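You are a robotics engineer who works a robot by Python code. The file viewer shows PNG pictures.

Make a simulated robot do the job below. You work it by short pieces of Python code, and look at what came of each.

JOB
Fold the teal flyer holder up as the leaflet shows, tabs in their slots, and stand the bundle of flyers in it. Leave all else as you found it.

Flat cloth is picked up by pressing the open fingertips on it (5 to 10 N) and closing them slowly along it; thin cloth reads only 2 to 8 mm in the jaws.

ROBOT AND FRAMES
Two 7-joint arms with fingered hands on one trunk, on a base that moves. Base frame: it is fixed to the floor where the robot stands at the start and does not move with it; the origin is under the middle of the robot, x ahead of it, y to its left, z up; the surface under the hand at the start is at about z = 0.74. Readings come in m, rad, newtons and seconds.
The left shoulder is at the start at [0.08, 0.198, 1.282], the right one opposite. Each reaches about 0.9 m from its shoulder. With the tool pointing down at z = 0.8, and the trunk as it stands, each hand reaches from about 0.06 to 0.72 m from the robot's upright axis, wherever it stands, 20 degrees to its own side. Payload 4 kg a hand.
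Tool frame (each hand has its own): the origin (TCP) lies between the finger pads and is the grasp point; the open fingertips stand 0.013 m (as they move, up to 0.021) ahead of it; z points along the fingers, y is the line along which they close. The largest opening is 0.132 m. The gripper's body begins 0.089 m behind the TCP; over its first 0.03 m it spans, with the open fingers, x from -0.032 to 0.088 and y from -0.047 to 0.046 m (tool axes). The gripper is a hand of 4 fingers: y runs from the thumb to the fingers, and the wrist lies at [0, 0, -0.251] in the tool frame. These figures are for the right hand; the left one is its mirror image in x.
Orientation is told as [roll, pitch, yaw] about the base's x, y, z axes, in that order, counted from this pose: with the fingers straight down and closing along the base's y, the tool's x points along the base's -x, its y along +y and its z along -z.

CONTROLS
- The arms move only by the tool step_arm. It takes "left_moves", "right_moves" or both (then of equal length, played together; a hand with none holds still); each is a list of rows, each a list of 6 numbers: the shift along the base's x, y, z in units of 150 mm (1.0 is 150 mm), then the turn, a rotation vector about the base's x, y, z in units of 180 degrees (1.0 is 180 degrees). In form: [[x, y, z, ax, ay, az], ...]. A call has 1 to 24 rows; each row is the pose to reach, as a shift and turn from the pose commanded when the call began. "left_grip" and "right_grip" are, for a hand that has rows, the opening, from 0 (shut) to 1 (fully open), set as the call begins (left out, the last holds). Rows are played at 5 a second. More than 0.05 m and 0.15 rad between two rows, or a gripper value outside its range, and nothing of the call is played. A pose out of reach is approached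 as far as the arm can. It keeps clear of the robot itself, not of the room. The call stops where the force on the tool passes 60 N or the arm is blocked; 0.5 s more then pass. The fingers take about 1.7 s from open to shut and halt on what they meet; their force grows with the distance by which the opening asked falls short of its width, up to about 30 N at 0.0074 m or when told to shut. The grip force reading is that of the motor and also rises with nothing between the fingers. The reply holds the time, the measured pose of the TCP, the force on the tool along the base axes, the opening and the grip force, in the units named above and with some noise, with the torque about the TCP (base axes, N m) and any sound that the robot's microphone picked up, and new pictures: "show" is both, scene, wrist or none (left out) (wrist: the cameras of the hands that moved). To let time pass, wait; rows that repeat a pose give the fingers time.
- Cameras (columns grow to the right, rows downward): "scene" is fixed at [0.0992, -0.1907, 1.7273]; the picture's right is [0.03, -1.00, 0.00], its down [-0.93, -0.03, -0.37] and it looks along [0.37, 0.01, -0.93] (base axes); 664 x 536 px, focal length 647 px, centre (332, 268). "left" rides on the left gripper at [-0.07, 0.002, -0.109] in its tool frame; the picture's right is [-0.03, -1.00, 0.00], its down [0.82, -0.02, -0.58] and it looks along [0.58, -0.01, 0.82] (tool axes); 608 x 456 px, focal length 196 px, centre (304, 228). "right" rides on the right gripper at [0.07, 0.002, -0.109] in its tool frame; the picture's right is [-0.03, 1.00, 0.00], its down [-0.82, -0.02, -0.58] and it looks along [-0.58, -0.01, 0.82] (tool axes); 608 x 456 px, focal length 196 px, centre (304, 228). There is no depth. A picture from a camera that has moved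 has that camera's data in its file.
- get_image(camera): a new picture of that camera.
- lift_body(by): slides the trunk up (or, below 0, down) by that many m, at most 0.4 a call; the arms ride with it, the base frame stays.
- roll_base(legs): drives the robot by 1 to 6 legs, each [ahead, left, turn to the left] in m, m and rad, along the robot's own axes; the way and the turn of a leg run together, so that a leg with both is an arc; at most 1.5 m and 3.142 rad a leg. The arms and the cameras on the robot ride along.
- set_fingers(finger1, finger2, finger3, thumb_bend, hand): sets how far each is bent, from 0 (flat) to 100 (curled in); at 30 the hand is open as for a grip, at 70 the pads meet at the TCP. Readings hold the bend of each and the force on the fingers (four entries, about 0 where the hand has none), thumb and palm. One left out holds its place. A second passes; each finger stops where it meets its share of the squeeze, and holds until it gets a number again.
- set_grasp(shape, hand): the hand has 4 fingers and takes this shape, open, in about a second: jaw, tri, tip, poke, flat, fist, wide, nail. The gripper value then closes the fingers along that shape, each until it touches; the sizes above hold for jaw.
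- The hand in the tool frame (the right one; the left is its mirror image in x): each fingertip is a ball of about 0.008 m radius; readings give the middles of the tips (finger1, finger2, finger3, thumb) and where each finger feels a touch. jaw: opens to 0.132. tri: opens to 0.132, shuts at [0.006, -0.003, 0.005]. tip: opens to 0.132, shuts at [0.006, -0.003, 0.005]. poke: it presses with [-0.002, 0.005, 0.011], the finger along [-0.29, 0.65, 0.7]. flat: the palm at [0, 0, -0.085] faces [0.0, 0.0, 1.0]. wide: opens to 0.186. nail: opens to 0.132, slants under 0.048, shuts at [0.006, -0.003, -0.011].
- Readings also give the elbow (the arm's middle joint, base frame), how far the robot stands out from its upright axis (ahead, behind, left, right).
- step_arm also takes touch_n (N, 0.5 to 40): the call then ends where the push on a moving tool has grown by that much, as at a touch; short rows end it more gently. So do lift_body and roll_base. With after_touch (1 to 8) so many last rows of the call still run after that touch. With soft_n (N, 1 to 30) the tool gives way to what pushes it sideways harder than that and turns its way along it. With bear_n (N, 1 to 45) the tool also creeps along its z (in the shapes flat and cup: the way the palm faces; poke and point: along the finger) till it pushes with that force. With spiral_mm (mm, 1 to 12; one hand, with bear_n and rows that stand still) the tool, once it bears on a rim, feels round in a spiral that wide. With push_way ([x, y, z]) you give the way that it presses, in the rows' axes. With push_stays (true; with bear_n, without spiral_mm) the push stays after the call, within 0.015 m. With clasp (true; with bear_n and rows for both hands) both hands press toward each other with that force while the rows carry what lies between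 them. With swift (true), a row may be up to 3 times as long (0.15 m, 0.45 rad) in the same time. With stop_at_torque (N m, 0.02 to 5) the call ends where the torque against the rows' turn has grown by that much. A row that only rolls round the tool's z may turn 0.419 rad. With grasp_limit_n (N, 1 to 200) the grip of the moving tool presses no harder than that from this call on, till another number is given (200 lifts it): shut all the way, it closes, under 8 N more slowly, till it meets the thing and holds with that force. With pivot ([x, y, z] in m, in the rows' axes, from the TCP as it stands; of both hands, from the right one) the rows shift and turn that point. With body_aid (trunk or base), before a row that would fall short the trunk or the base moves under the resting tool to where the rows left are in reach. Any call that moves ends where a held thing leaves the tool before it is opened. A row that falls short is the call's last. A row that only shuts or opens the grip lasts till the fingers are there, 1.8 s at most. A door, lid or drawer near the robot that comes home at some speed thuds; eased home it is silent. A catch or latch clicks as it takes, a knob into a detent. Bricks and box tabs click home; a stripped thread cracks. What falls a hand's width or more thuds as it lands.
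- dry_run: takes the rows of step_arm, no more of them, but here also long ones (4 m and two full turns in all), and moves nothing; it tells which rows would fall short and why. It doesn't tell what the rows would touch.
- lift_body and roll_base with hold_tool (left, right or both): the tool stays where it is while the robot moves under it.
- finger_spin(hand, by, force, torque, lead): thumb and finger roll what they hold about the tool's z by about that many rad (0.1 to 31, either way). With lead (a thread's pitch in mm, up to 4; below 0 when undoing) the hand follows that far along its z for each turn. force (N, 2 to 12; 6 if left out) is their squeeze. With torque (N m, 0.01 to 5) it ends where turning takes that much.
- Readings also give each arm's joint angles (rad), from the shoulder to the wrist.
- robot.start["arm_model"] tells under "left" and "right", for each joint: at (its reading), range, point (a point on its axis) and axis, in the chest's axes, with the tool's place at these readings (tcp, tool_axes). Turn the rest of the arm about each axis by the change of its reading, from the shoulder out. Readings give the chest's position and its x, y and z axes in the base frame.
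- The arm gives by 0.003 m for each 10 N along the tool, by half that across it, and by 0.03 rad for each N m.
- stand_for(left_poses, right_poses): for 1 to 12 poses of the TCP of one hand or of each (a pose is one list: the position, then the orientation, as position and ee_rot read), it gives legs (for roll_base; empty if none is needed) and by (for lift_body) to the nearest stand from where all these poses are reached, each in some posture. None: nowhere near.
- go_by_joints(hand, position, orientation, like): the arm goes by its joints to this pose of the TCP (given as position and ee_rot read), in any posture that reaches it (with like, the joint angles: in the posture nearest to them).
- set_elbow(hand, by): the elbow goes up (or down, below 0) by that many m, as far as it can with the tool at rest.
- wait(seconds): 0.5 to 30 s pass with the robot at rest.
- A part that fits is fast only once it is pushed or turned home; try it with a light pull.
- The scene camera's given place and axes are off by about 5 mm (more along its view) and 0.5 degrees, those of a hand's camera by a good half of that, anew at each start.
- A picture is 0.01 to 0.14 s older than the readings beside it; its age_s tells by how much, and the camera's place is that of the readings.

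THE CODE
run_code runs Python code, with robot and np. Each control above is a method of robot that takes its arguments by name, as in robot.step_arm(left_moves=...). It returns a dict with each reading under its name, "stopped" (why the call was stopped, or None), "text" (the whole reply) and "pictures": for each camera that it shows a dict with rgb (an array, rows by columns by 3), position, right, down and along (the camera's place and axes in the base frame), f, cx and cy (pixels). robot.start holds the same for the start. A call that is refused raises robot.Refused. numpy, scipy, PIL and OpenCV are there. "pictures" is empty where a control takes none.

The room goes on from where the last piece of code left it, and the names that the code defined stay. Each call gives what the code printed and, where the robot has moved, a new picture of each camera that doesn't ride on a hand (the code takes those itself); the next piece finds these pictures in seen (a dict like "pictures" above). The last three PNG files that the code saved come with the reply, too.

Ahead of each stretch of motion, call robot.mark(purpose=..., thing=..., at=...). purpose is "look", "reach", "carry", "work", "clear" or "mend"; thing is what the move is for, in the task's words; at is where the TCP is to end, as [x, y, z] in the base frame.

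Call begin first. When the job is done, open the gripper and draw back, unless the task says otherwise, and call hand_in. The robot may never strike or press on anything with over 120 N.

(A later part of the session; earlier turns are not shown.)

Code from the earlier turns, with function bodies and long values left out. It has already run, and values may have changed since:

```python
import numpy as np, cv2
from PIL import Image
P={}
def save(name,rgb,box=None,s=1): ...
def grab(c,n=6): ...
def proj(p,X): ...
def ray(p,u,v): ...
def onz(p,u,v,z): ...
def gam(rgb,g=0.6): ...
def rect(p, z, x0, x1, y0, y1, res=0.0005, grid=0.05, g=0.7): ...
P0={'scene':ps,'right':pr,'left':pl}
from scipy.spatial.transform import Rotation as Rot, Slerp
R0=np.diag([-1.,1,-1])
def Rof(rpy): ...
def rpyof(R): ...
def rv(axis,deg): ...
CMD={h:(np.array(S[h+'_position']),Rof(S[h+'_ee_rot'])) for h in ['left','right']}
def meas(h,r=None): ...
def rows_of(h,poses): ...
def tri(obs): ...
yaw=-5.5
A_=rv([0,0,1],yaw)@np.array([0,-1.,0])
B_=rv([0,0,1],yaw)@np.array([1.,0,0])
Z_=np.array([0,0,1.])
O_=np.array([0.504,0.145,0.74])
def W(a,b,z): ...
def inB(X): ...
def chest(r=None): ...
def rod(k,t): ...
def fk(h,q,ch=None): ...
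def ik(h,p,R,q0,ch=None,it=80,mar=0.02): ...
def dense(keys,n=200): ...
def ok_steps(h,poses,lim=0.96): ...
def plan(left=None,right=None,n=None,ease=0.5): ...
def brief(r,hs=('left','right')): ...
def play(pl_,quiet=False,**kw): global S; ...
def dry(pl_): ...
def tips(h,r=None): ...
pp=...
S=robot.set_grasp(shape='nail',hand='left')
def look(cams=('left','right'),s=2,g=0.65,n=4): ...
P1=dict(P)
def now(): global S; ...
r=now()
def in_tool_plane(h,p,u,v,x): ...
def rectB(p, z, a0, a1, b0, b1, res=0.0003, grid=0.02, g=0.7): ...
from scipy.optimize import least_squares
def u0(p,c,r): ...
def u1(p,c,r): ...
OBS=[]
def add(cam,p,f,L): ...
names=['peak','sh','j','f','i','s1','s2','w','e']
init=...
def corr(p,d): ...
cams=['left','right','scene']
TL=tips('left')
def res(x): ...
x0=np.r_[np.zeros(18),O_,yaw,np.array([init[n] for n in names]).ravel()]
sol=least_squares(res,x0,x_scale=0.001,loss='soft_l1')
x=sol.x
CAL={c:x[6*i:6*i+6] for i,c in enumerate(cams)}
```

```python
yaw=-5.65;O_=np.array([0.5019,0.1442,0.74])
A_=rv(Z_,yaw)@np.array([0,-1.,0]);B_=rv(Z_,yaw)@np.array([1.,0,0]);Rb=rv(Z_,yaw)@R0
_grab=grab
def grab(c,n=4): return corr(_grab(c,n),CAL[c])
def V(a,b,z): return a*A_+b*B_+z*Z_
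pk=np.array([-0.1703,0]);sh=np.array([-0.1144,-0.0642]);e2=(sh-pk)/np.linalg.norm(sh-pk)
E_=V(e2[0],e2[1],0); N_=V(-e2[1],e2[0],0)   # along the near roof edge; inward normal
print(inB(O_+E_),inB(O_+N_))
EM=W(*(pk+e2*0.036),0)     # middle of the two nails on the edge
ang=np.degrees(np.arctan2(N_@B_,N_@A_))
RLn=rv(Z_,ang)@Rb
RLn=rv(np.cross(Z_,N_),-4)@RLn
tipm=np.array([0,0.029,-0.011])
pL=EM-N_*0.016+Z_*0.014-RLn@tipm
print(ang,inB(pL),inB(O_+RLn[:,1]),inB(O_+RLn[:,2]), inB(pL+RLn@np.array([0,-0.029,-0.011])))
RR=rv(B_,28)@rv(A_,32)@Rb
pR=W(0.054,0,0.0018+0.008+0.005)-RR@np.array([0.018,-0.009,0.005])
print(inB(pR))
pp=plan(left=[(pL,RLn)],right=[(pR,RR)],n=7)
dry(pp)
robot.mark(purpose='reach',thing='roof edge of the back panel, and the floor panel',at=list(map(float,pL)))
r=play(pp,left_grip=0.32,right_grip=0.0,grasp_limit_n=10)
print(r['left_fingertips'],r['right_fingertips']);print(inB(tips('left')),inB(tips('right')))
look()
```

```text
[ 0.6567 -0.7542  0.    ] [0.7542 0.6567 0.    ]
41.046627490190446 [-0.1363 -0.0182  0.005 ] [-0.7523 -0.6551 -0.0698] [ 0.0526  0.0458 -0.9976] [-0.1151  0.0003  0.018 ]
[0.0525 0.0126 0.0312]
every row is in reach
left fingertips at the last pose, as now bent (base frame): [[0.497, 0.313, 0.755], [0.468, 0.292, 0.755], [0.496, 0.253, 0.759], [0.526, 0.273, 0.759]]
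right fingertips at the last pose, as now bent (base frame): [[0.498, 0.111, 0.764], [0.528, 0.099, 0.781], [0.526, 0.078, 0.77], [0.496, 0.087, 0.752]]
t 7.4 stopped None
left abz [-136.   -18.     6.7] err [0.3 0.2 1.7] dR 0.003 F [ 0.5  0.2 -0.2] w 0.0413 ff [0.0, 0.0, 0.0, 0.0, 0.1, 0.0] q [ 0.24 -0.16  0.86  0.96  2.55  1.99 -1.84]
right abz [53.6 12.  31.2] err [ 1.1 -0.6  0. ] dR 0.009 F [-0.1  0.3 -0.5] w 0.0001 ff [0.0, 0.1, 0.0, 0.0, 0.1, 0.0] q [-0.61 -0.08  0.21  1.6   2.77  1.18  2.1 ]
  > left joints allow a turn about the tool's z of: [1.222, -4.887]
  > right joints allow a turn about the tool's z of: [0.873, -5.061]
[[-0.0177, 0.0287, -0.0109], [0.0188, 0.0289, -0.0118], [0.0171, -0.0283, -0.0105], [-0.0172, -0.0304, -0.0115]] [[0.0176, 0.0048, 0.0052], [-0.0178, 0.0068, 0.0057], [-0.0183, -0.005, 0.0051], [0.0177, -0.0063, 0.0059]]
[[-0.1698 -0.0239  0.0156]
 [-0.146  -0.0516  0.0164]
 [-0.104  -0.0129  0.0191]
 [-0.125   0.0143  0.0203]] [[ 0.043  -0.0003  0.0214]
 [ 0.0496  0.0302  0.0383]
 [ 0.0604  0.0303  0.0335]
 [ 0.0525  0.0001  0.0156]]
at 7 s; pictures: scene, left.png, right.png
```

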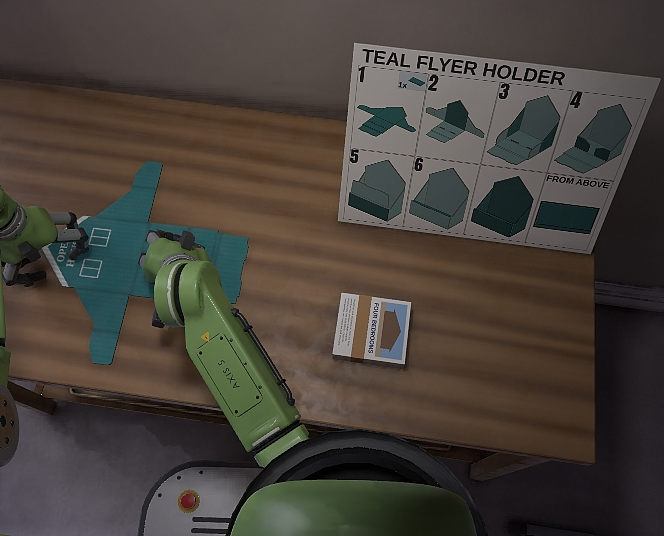

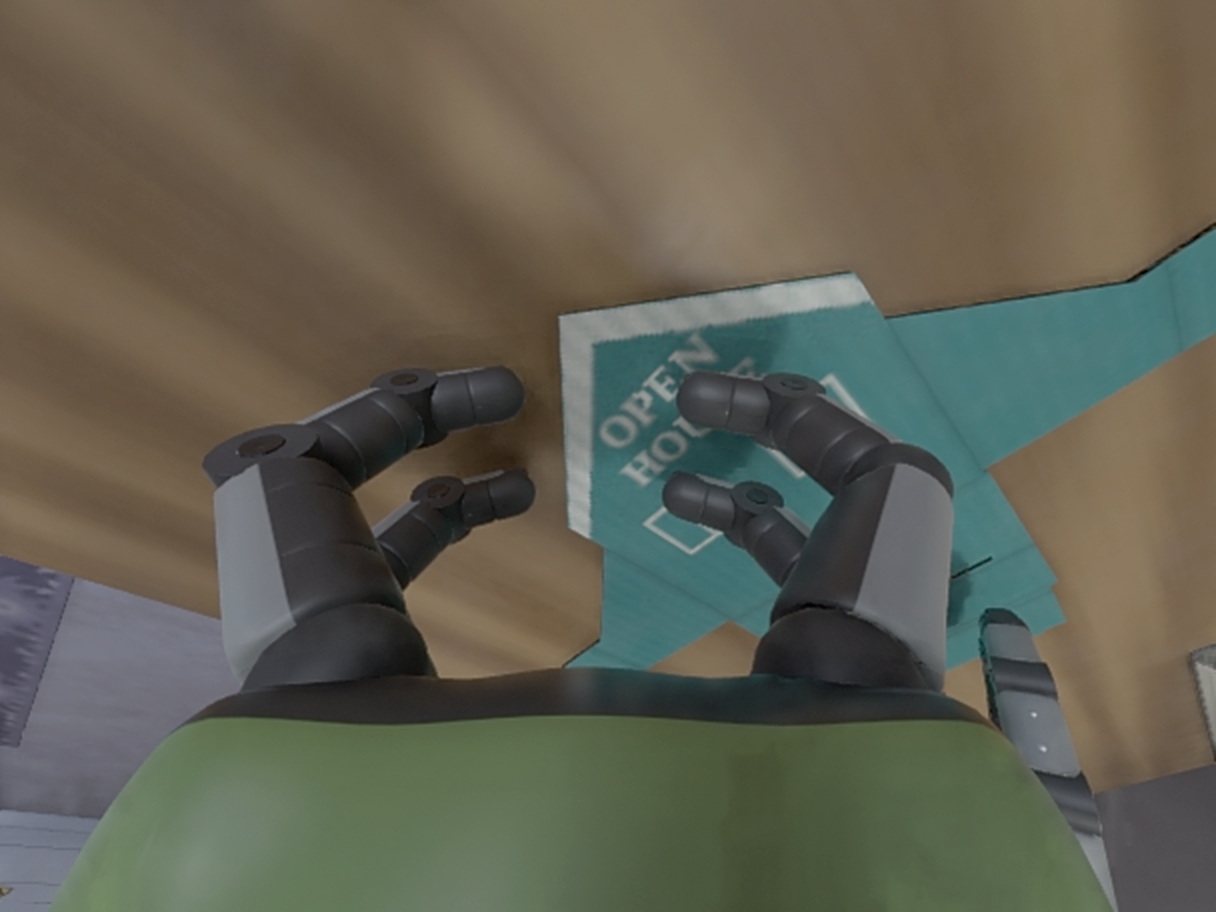

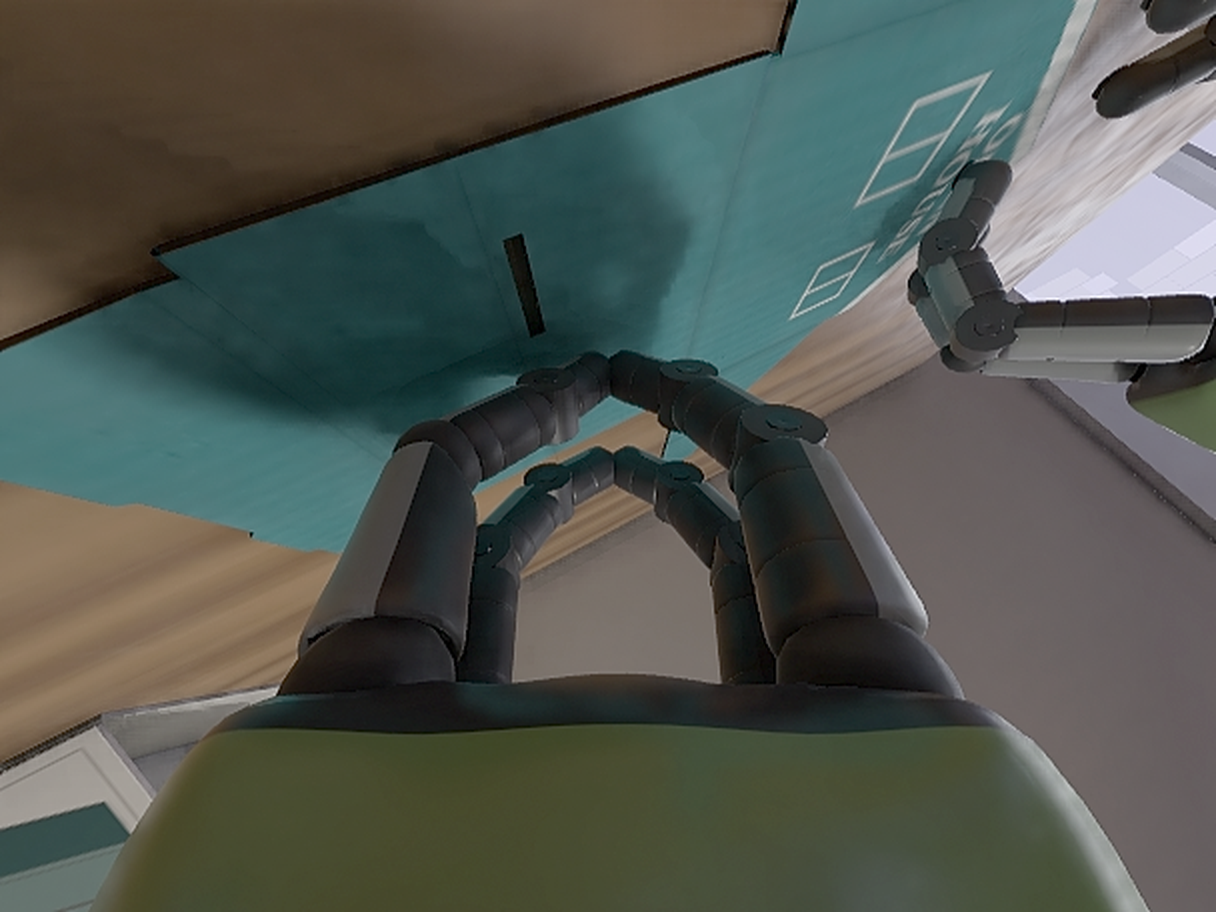

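```python
robot.mark(purpose='work',thing='hold down the floor panel of the flyer holder',at=list(map(float,pR-Z_*0.006)))
r=play({'right':[(pR-Z_*0.003,RR)]+[(pR-Z_*0.004,RR)]*5},bear_n=12,push_way=[0,0,-1],push_stays=True)
print(inB(tips('right')))
robot.mark(purpose='work',thing='get the nails under the back panel',at=list(map(float,pL-Z_*0.007)))
r=play({'left':[(pL-Z_*0.003,RLn)]+[(pL-Z_*0.005,RLn)]*4},bear_n=3,push_way=[0,0,-1])
print(inB(tips('left')));print(r['text'])
look()
```

```text
t 8.7 stopped None
left abz [-136.9  -19.5    5.2] err [-0.6 -1.3  0.2] dR 0.004 F [-0.1  0.6  0.4] w 0.0413 ff [0.0, 0.0, 0.0, 0.0, 0.1, 0.1] q [ 0.24 -0.16  0.86  0.95  2.55  1.99 -1.84]
right abz [53.6 12.7 25. ] err [0. 0. 0.] dR 0.000 F [ 3.6 -0.4 12.5] w 0.0001 ff [0.0, 0.0, 0.0, 0.0, 0.0, 0.0] q [-0.61 -0.08  0.19  1.58  2.78  1.14  2.13]
  > left_mean force: [0.02, 0.18, 0.23]
  > right_mean force: [-1.22, -3.4, 11.61]
  > right_still pressing with: 12
  > right joints allow a turn about the tool's z of: [0.873, -5.061]
[[ 0.0404  0.0009  0.0159]
 [ 0.0498  0.0309  0.0323]
 [ 0.0606  0.031   0.0274]
 [ 0.0505 -0.0007  0.0107]]
t 10.0 stopped None
left abz [-137.9  -18.9   -1.5] err [0. 0. 0.] dR 0.000 F [-0.3 -0.9  3.7] w 0.0421 ff [1.5, 1.8, 0.0, 0.1, 0.0, 0.1] q [ 0.24 -0.14  0.83  0.94  2.56  1.96 -1.83]
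right abz [53.6 12.7 25. ] err [0. 0. 0.] dR 0.000 F [ 2.9 -0.1 11.2] w 0.0001 ff [0.1, 0.1, 0.0, 0.0, 0.1, 0.1] q [-0.61 -0.08  0.19  1.58  2.78  1.14  2.13]
  > left_mean force: [-0.52, 0.26, 2.27]
  > left_touch: [[-0.0169, 0.0252, -0.0031], [0.0196, 0.0245, -0.0031], -, -]
  > right_mean force: [-1.08, -3.27, 11.67]
  > right_still pressing with: 12
  > left joints allow a turn about the tool's z of: [1.222, -4.887]
[[-0.1717 -0.0247  0.0074]
 [-0.148  -0.0525  0.0082]
 [-0.1059 -0.0138  0.0109]
 [-0.1268  0.0134  0.0121]]
time: 10.0
left_position: [0.4967, 0.2833, 0.7385]
left_ee_rot: [-0.07, -0.003, 0.615]
left_contact_force: [-0.9, 0.4, 3.7]
left_mean force: [-0.52, 0.26, 2.27]
left_torque: [0.06, 0.07, 0.01]
left_gripper_width: 0.0421
left_finger_force: 0.1
left_shape: nail
left_bend: [61.0, 61.0, 61.0, 44.0]
left_finger forces: [1.5, 1.8, 0.0, 0.1, 0.0, 0.1]
left_fingertips: [[-0.0177, 0.0287, -0.0109], [0.0188, 0.0289, -0.0118], [0.0171, -0.0283, -0.0105], [-0.0172, -0.0304, -0.0115]]
left_touch: [[-0.0169, 0.0252, -0.0031], [0.0196, 0.0245, -0.0031], -, -]
left_joint angles: [0.236, -0.145, 0.834, 0.944, 2.564, 1.958, -1.829]
left_elbow: [0.1877, 0.222, 1.0054]
right_position: [0.5093, 0.0896, 0.765]
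right_ee_rot: [0.563, -0.486, -0.386]
right_contact_force: [-0.4, -2.9, 11.2]
right_mean force: [-1.08, -3.27, 11.67]
right_still pressing with: 12
right_torque: [0.01, 0.16, 0.04]
right_gripper_width: 0.0001
right_finger_force: 10.1
right_shape: jaw
right_bend: [70.0, 71.0, 71.0, 71.0]
right_finger forces: [0.1, 0.1, 0.0, 0.0, 0.1, 0.1]
right_fingertips: [[0.0176, 0.0074, 0.0058], [-0.0178, 0.0068, 0.0057], [-0.0183, -0.005, 0.0051], [0.0188, -0.004, 0.0048]]
right_joint angles: [-0.613, -0.077, 0.192, 1.583, 2.78, 1.14, 2.128]
right_elbow: [0.1154, -0.1732, 0.9528]
left joints allow a turn about the tool's z of: [1.222, -4.887]
trunk travel left (down, up): [-0.691, 0.149]
robot x, y, heading: [-0.0007, 0.0005, 0.001]
stands out: [0.573, 0.275, 0.363, 0.292]
chest position: [-0.0001, -0.0009, 1.2792]
chest axes: [[1.0, 0.0, -0.0001], [0.0, 1.0, 0.0002], [0.0001, -0.0002, 1.0]]
at 10 s; pictures: scene, left.png, right.png
```

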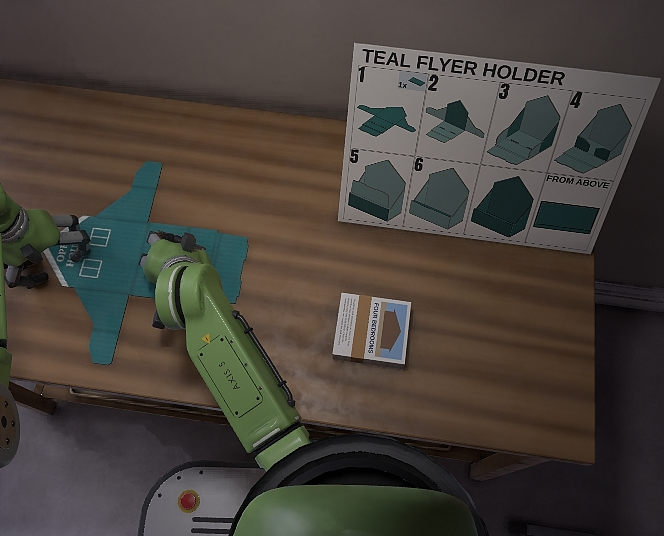

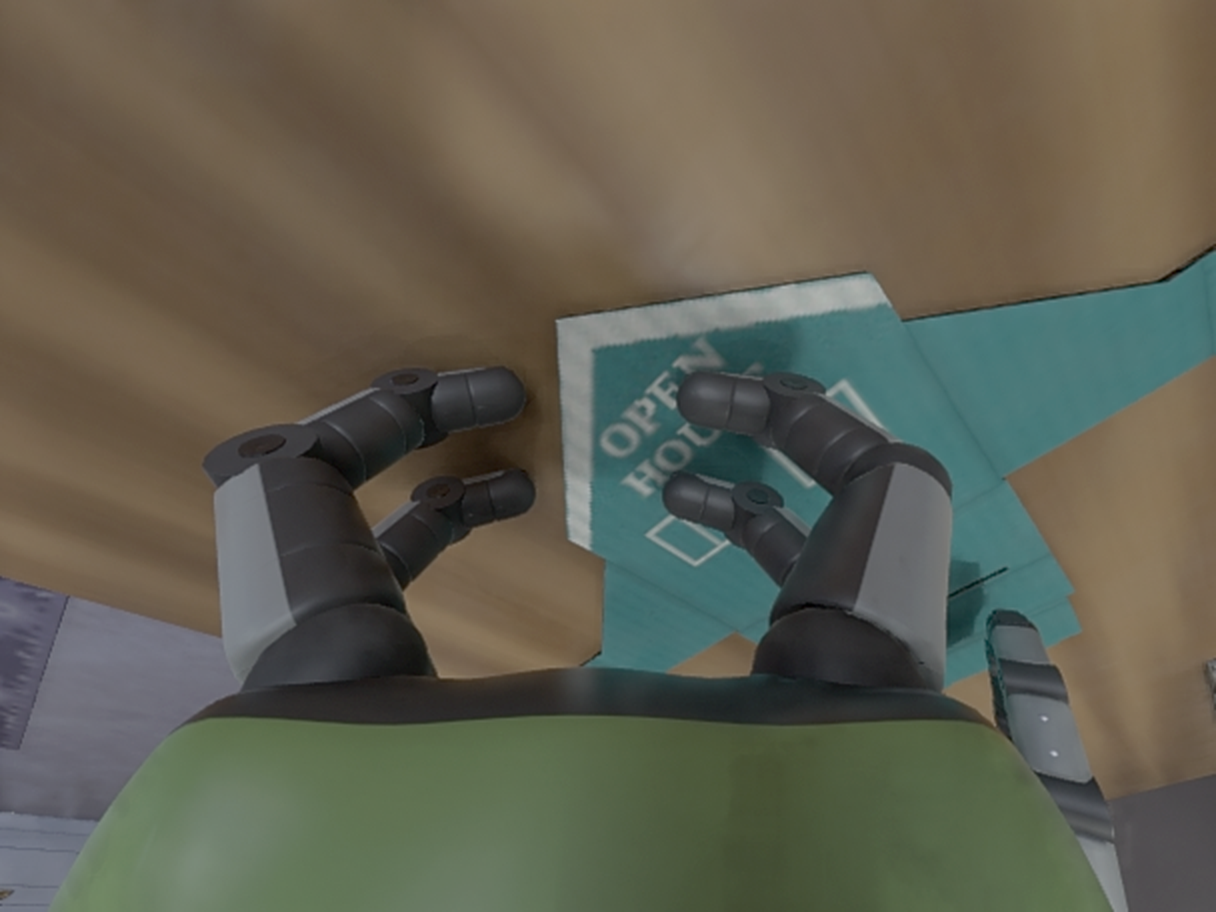

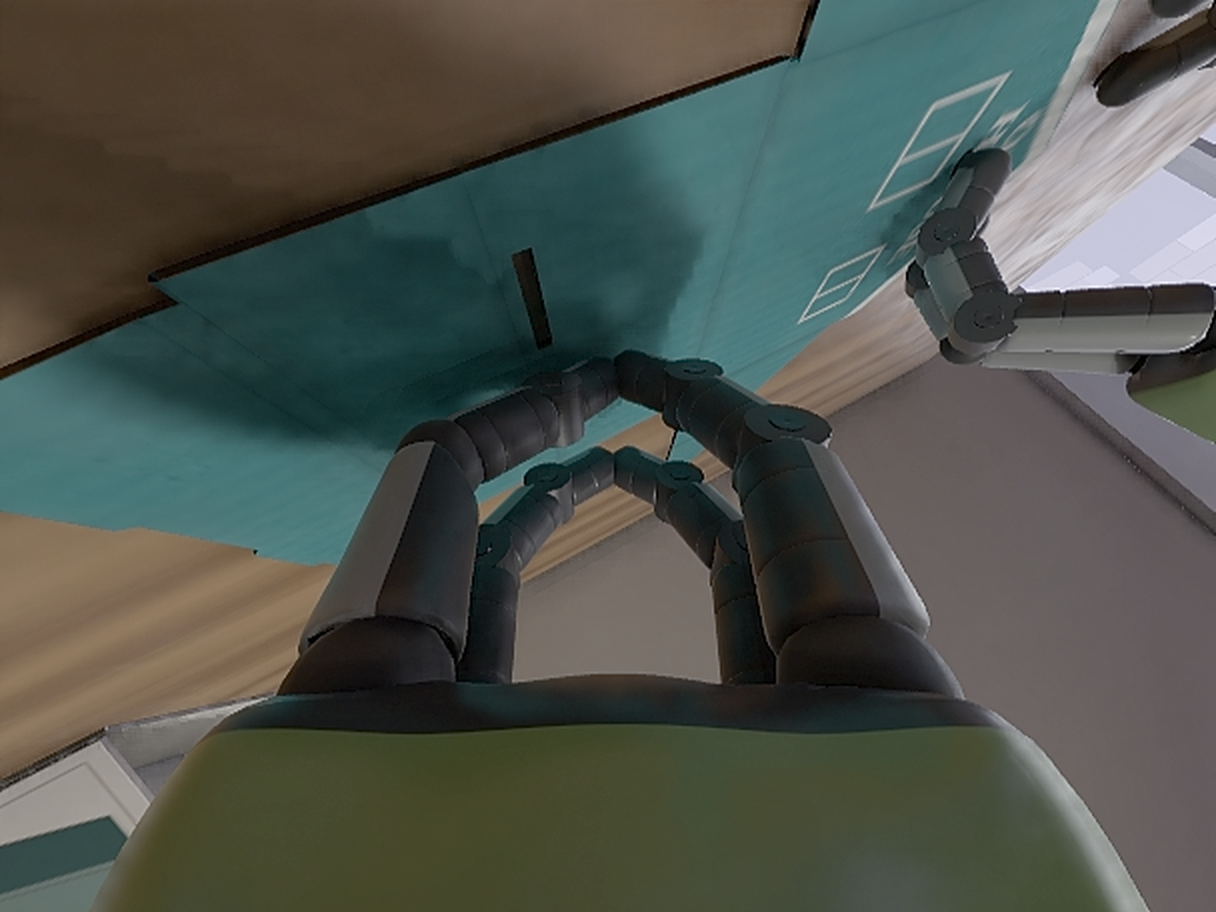

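```python
p0,_=CMD['left']; CMD['left']=(p0,RLn)
r=play({'left':[(p0+N_*d,RLn) for d in [0.004,0.008,0.011,0.013,0.015,0.015]]},bear_n=3,push_way=[0,0,-1])
print(inB(tips('left')), (tips('left')[:2]-EM)@N_)
look()
save('a.png',gam(P['left']['rgb'],0.5),(190,140,430,300),6)
```

```text
t 11.7 stopped None
left abz [-126.4   -9.4   -0.4] err [0. 0. 0.] dR 0.000 F [-3.4 -2.   3.6] w 0.0429 ff [1.6, 3.5, 0.0, 0.0, 0.0, 0.0] q [ 0.2  -0.12  0.82  0.93  2.56  1.95 -1.8 ]
right abz [53.5 12.7 25.1] err [-0.1 -0.   0.1] dR 0.004 F [ 3.7  0.6 11.1] w 0.0001 ff [0.0, 0.0, 0.1, 0.1, 0.0, 0.1] q [-0.61 -0.08  0.19  1.58  2.78  1.14  2.13]
  > left_touch: [[-0.0184, 0.0259, -0.004], [0.0198, 0.0259, -0.0034], -, -]
  > right_still pressing with: 12
  > left joints allow a turn about the tool's z of: [1.222, -4.887]
[[-0.1612 -0.0152  0.0087]
 [-0.1381 -0.0428  0.007 ]
 [-0.0943 -0.0044  0.0119]
 [-0.1152  0.0229  0.0132]] [-0.0031 -0.0038]
at 12 s; pictures: scene, left.png, right.png, a.png
```

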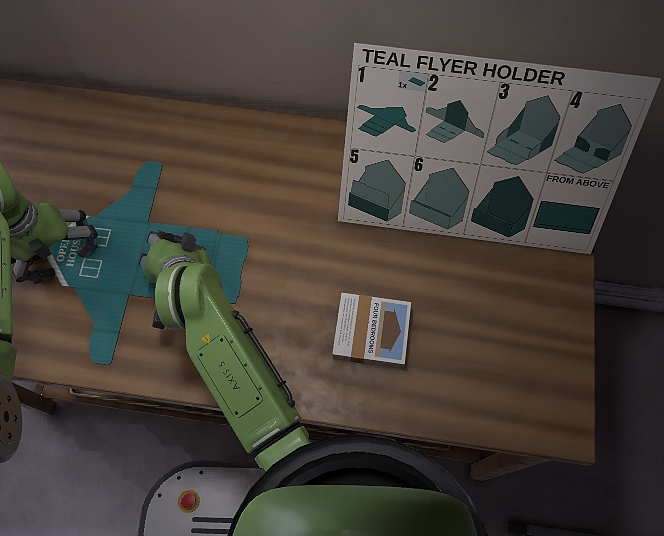

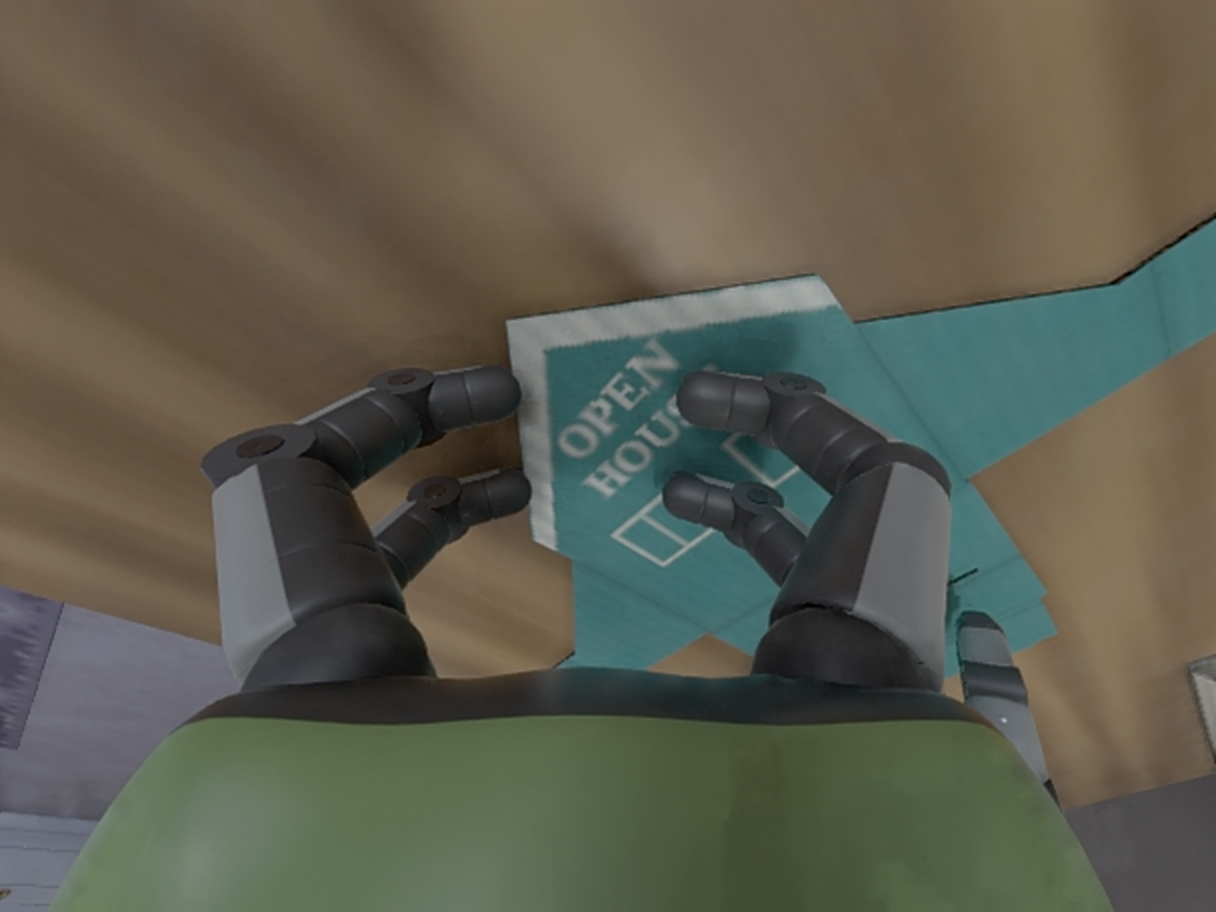

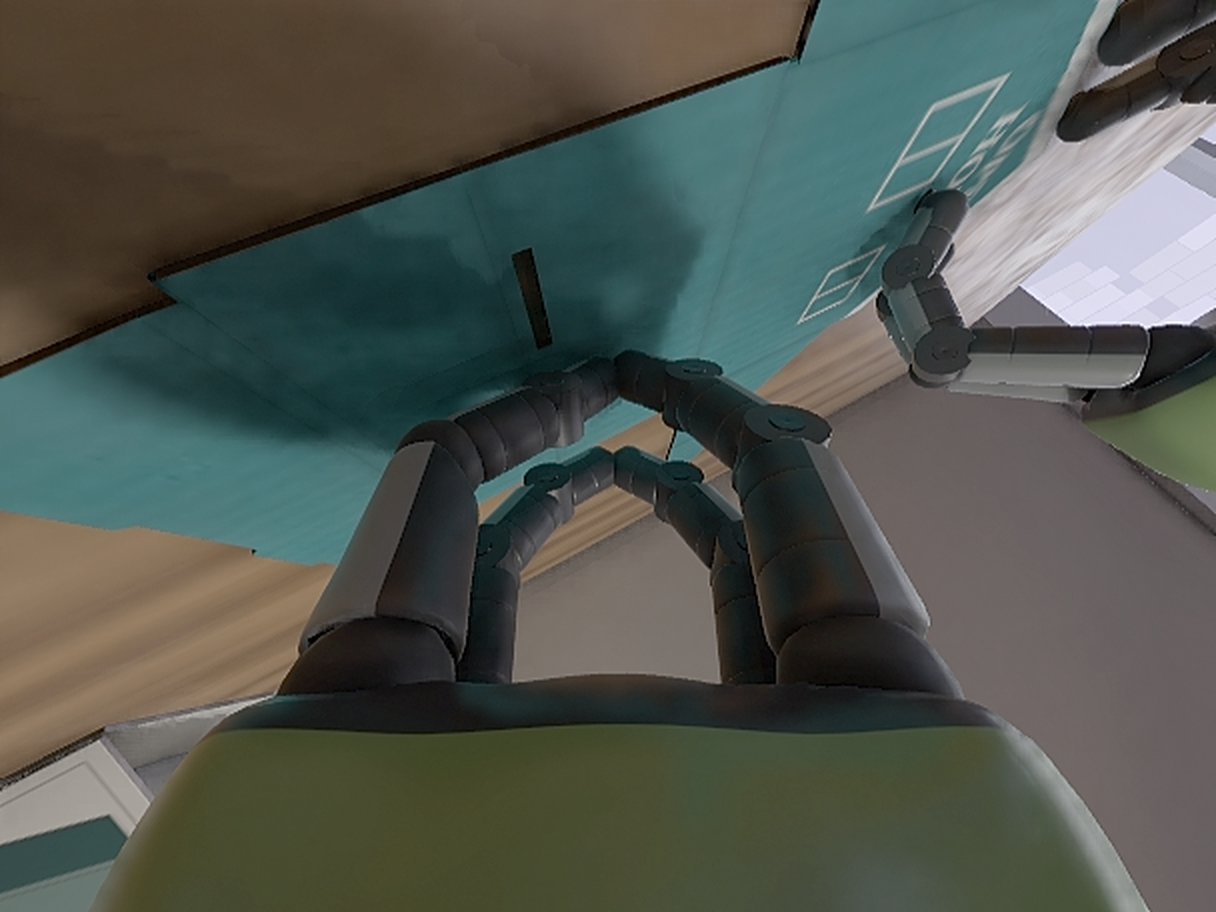

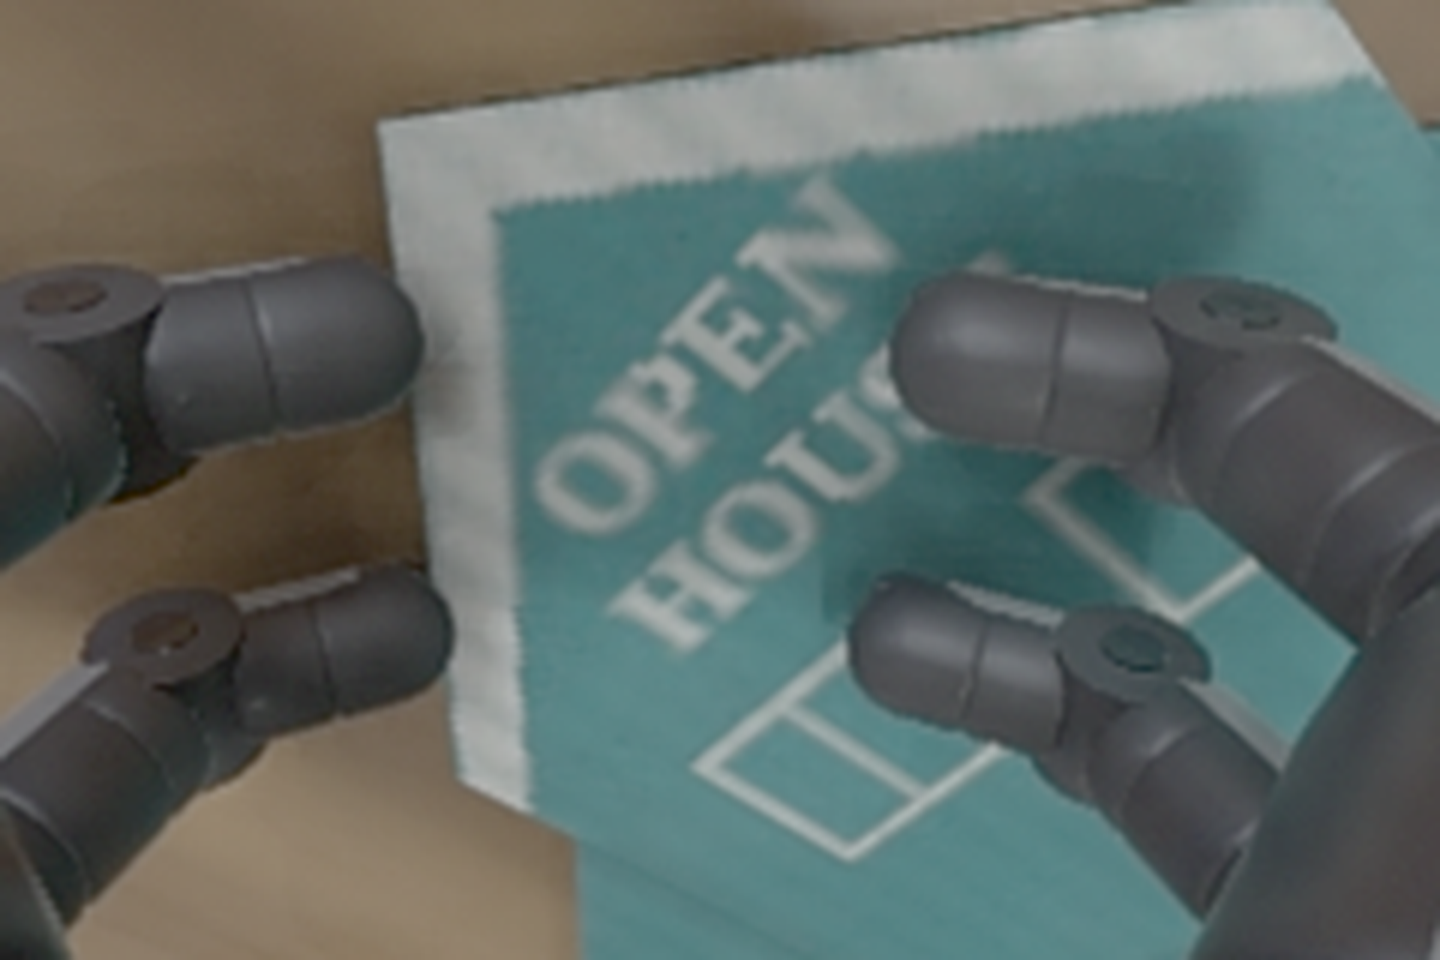

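```python
p1=p0+N_*0.015; p1[2]=CMD['left'][0][2]; CMD['left']=(p1,RLn)
Pa=dict(P)
r=play({'left':[(p1+N_*d,RLn) for d in [0.0015,0.003,0.003,0.003]]},bear_n=3,push_way=[0,0,-1])
print(inB(tips('left')), (tips('left')[:2]-EM)@N_, r['left_fingertips'],r['right_torque'])
look()
save('a.png',np.vstack([gam(q['left']['rgb'],0.5)[140:300,190:430] for q in (Pa,P)]),None,4)
save('right.png',np.hstack([gam(q['right']['rgb'],0.5)[0:170,420:608] for q in (Pa,P)]),None,4)
```

```text
t 13.0 stopped None
left abz [-125.9   -8.7   -0.8] err [0. 0. 0.] dR 0.000 F [-6.8 -3.5  2.8] w 0.0431 ff [3.4, 4.4, 0.1, 0.1, 0.0, 0.0] q [ 0.2  -0.12  0.82  0.93  2.56  1.95 -1.79]
right abz [53.5 12.7 25.1] err [-0.1 -0.   0.1] dR 0.004 F [ 4.4  0.8 11.7] w 0.0001 ff [0.0, 0.0, 0.0, 0.0, 23.6, 0.1] q [-0.61 -0.08  0.19  1.58  2.78  1.14  2.13]
  > left_mean force: [-3.35, 6.14, 3.71]
  > left_touch: [[-0.0169, 0.0262, -0.0039], [0.019, 0.0259, -0.0036], -, -]
  > right_mean force: [-0.11, -4.95, 11.68]
  > right_still pressing with: 12
  > right_touch: [-, -, -, [0.0202, -0.0014, 0.0084]]
  > left joints allow a turn about the tool's z of: [1.222, -4.887]
[[-0.1601 -0.0153  0.009 ]
 [-0.1376 -0.0421  0.0065]
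 [-0.0938 -0.0038  0.0115]
 [-0.1146  0.0235  0.0128]] [-0.0023 -0.003 ] [[-0.0174, 0.0295, -0.0117], [0.0176, 0.0301, -0.0095], [0.0171, -0.0283, -0.0105], [-0.0172, -0.0304, -0.0115]] [-0.02, 0.13, 0.06]
at 13 s; pictures: scene, left.png, a.png, right.png
```

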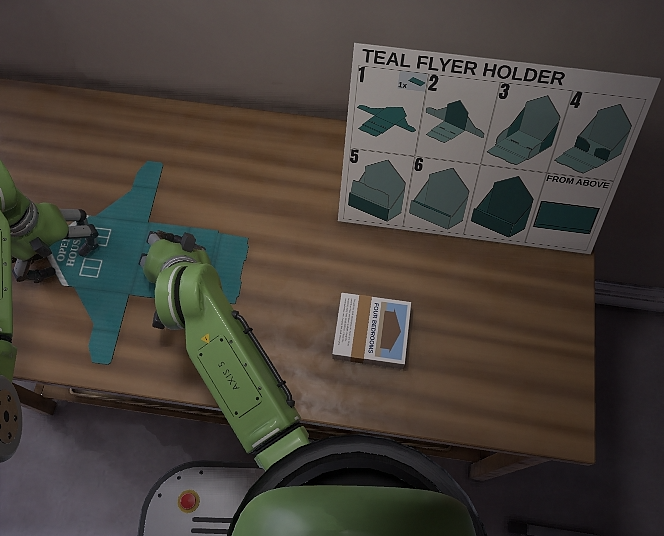

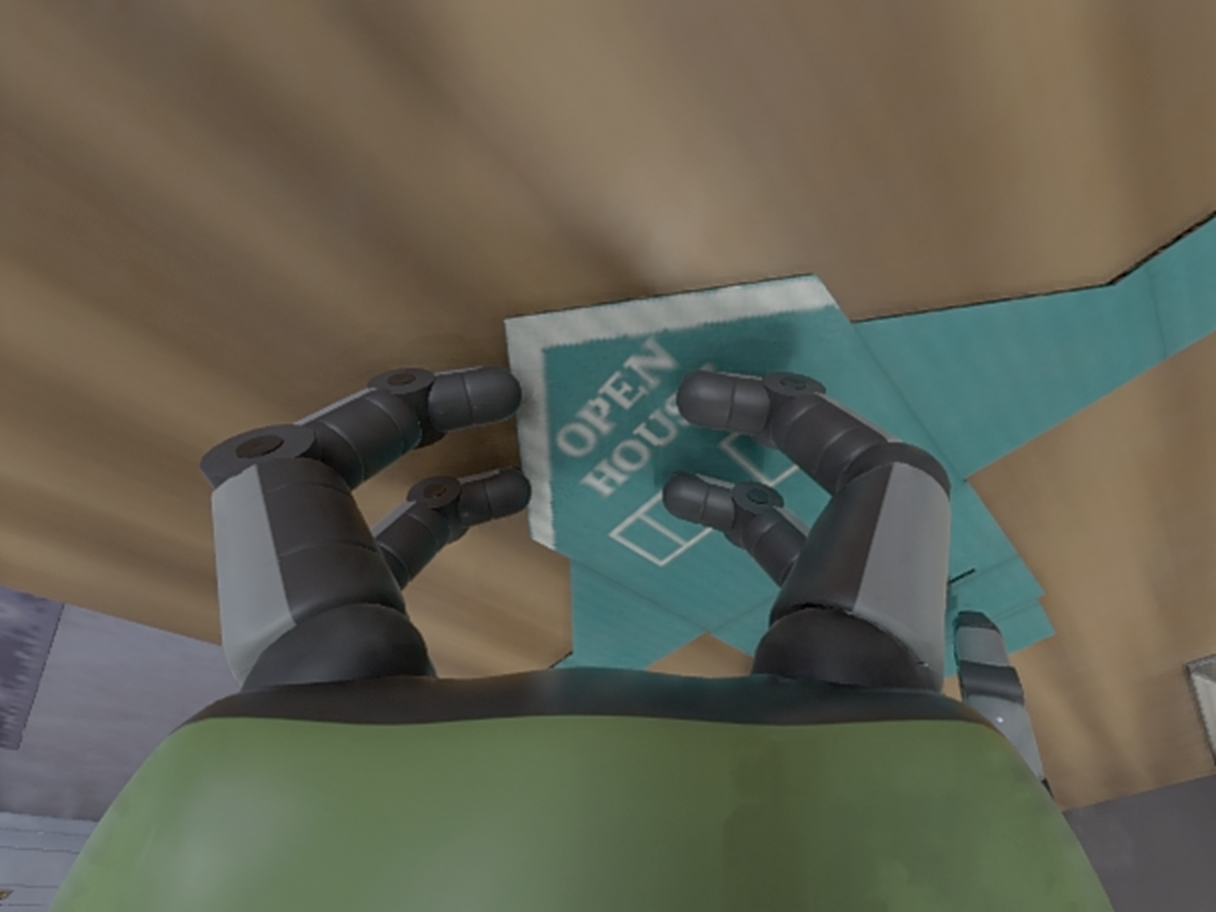

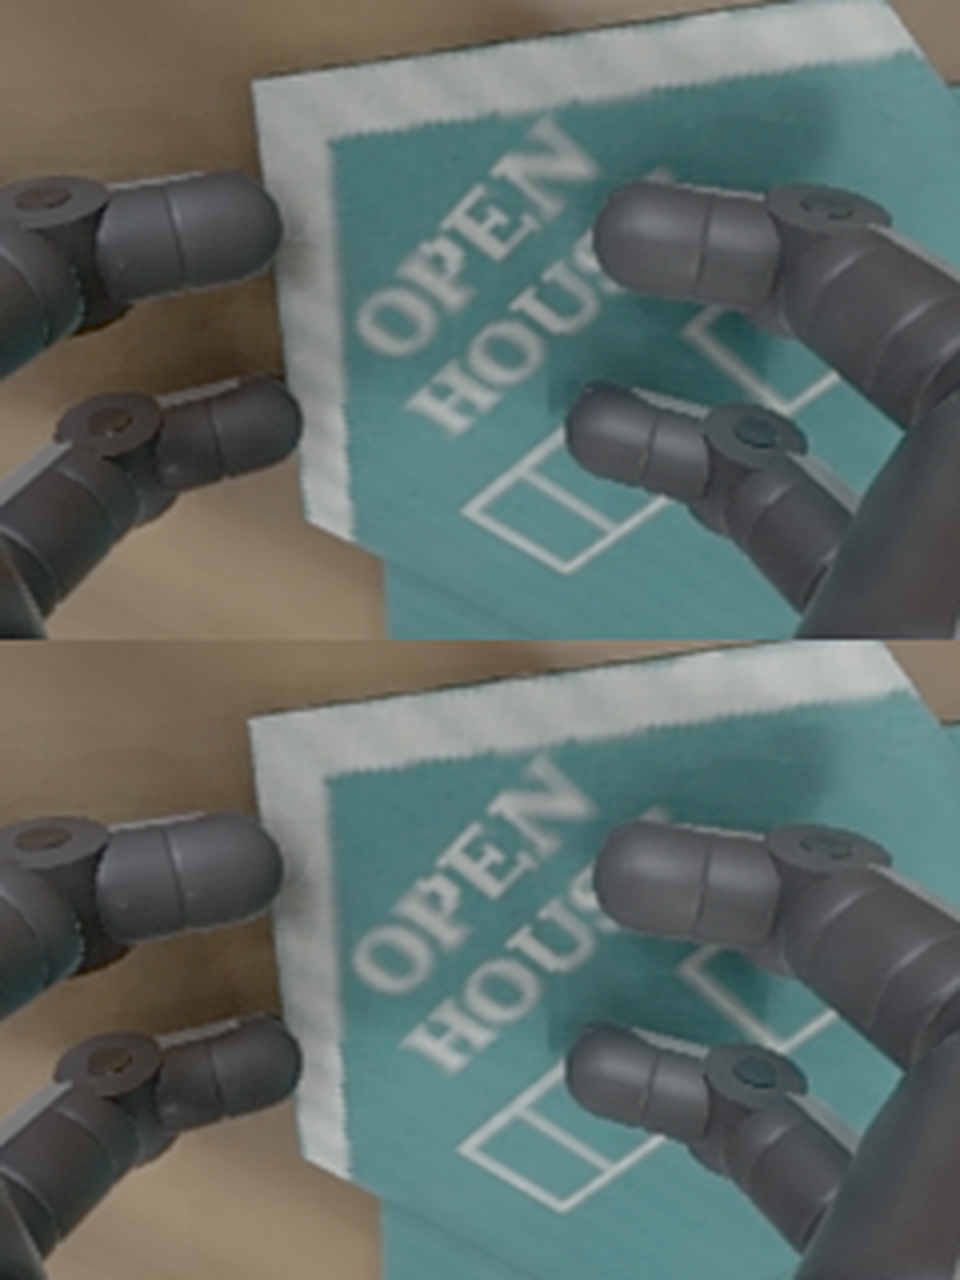

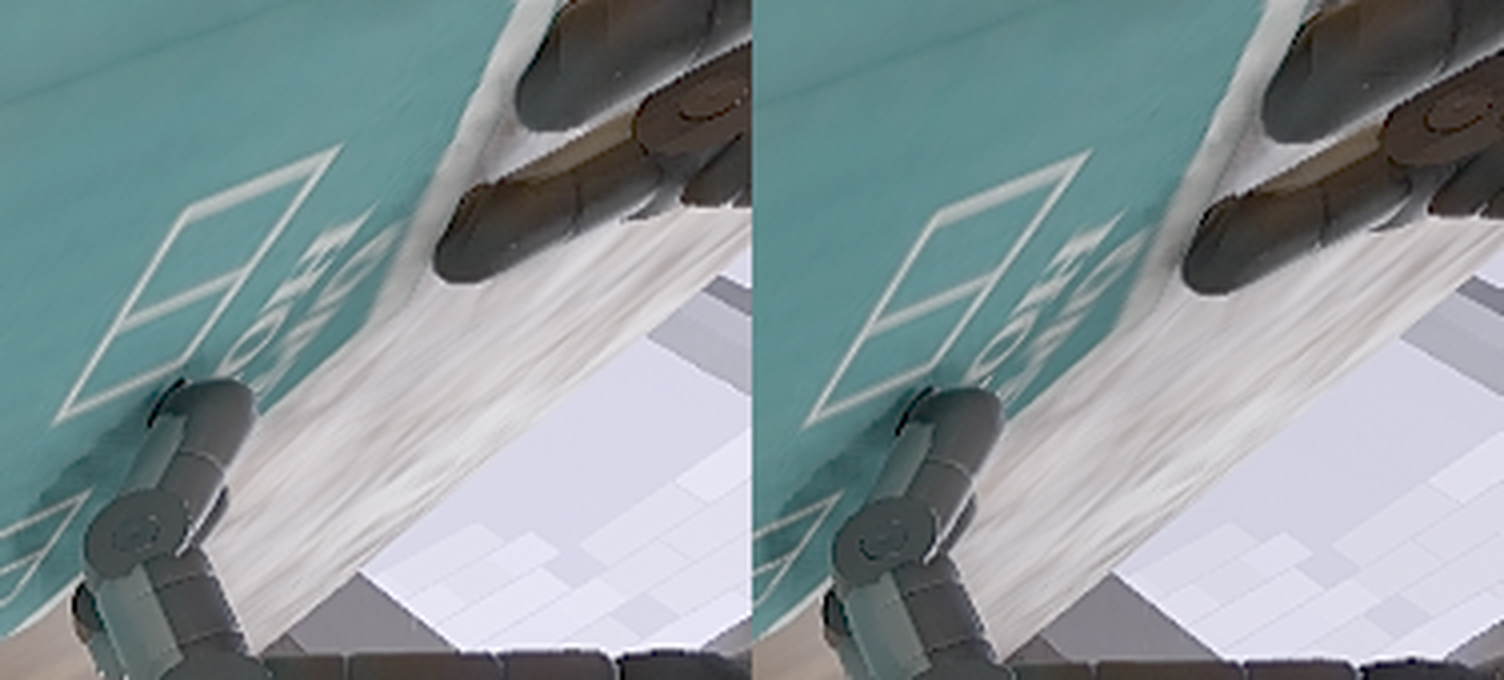

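```python
p2=p1+N_*0.003; p2[2]=CMD['left'][0][2]-0.0008; CMD['left']=(p2,RLn)
H=W(0,0,0.001)
def about(pose,pt,axis,deg):
    Q=rv(axis,deg); return (pt+Q@(pose[0]-pt),Q@pose[1])
robot.mark(purpose='work',thing='fold up the back panel',at=list(map(float,about((p2,RLn),H,B_,10)[0])))
r=play({'left':[about((p2,RLn),H,B_,t) for t in [1,2.5,4.5,7,10]]})
print(inB(tips('left')))
look()
```

```text
t 14.5 stopped None
left abz [-123.6   -7.5   21.6] err [-0.7 -0.5  1.6] dR 0.008 F [-3.9 -1.9 -0.3] w 0.0422 ff [0.0, 4.0, 0.0, 0.0, 0.0, 0.0] q [ 0.1  -0.18  0.88  0.99  2.38  1.97 -1.72]
right abz [53.5 13.2 25.1] err [-0.1  0.5  0.1] dR 0.004 F [ 4.2  1.  12.4] w 0.0001 ff [0.1, 0.0, 0.0, 0.0, 0.1, 0.0] q [-0.61 -0.08  0.19  1.58  2.78  1.14  2.13]
  > left_touch: [-, [0.0218, 0.0255, -0.0021], -, -]
  > right_still pressing with: 12
  > left joints allow a turn about the tool's z of: [1.396, -4.712]
[[-0.1552 -0.0141  0.037 ]
 [-0.1325 -0.0407  0.0317]
 [-0.0899 -0.0025  0.0281]
 [-0.1126  0.0238  0.0323]]
at 14 s; pictures: scene, left.png, right.png
```

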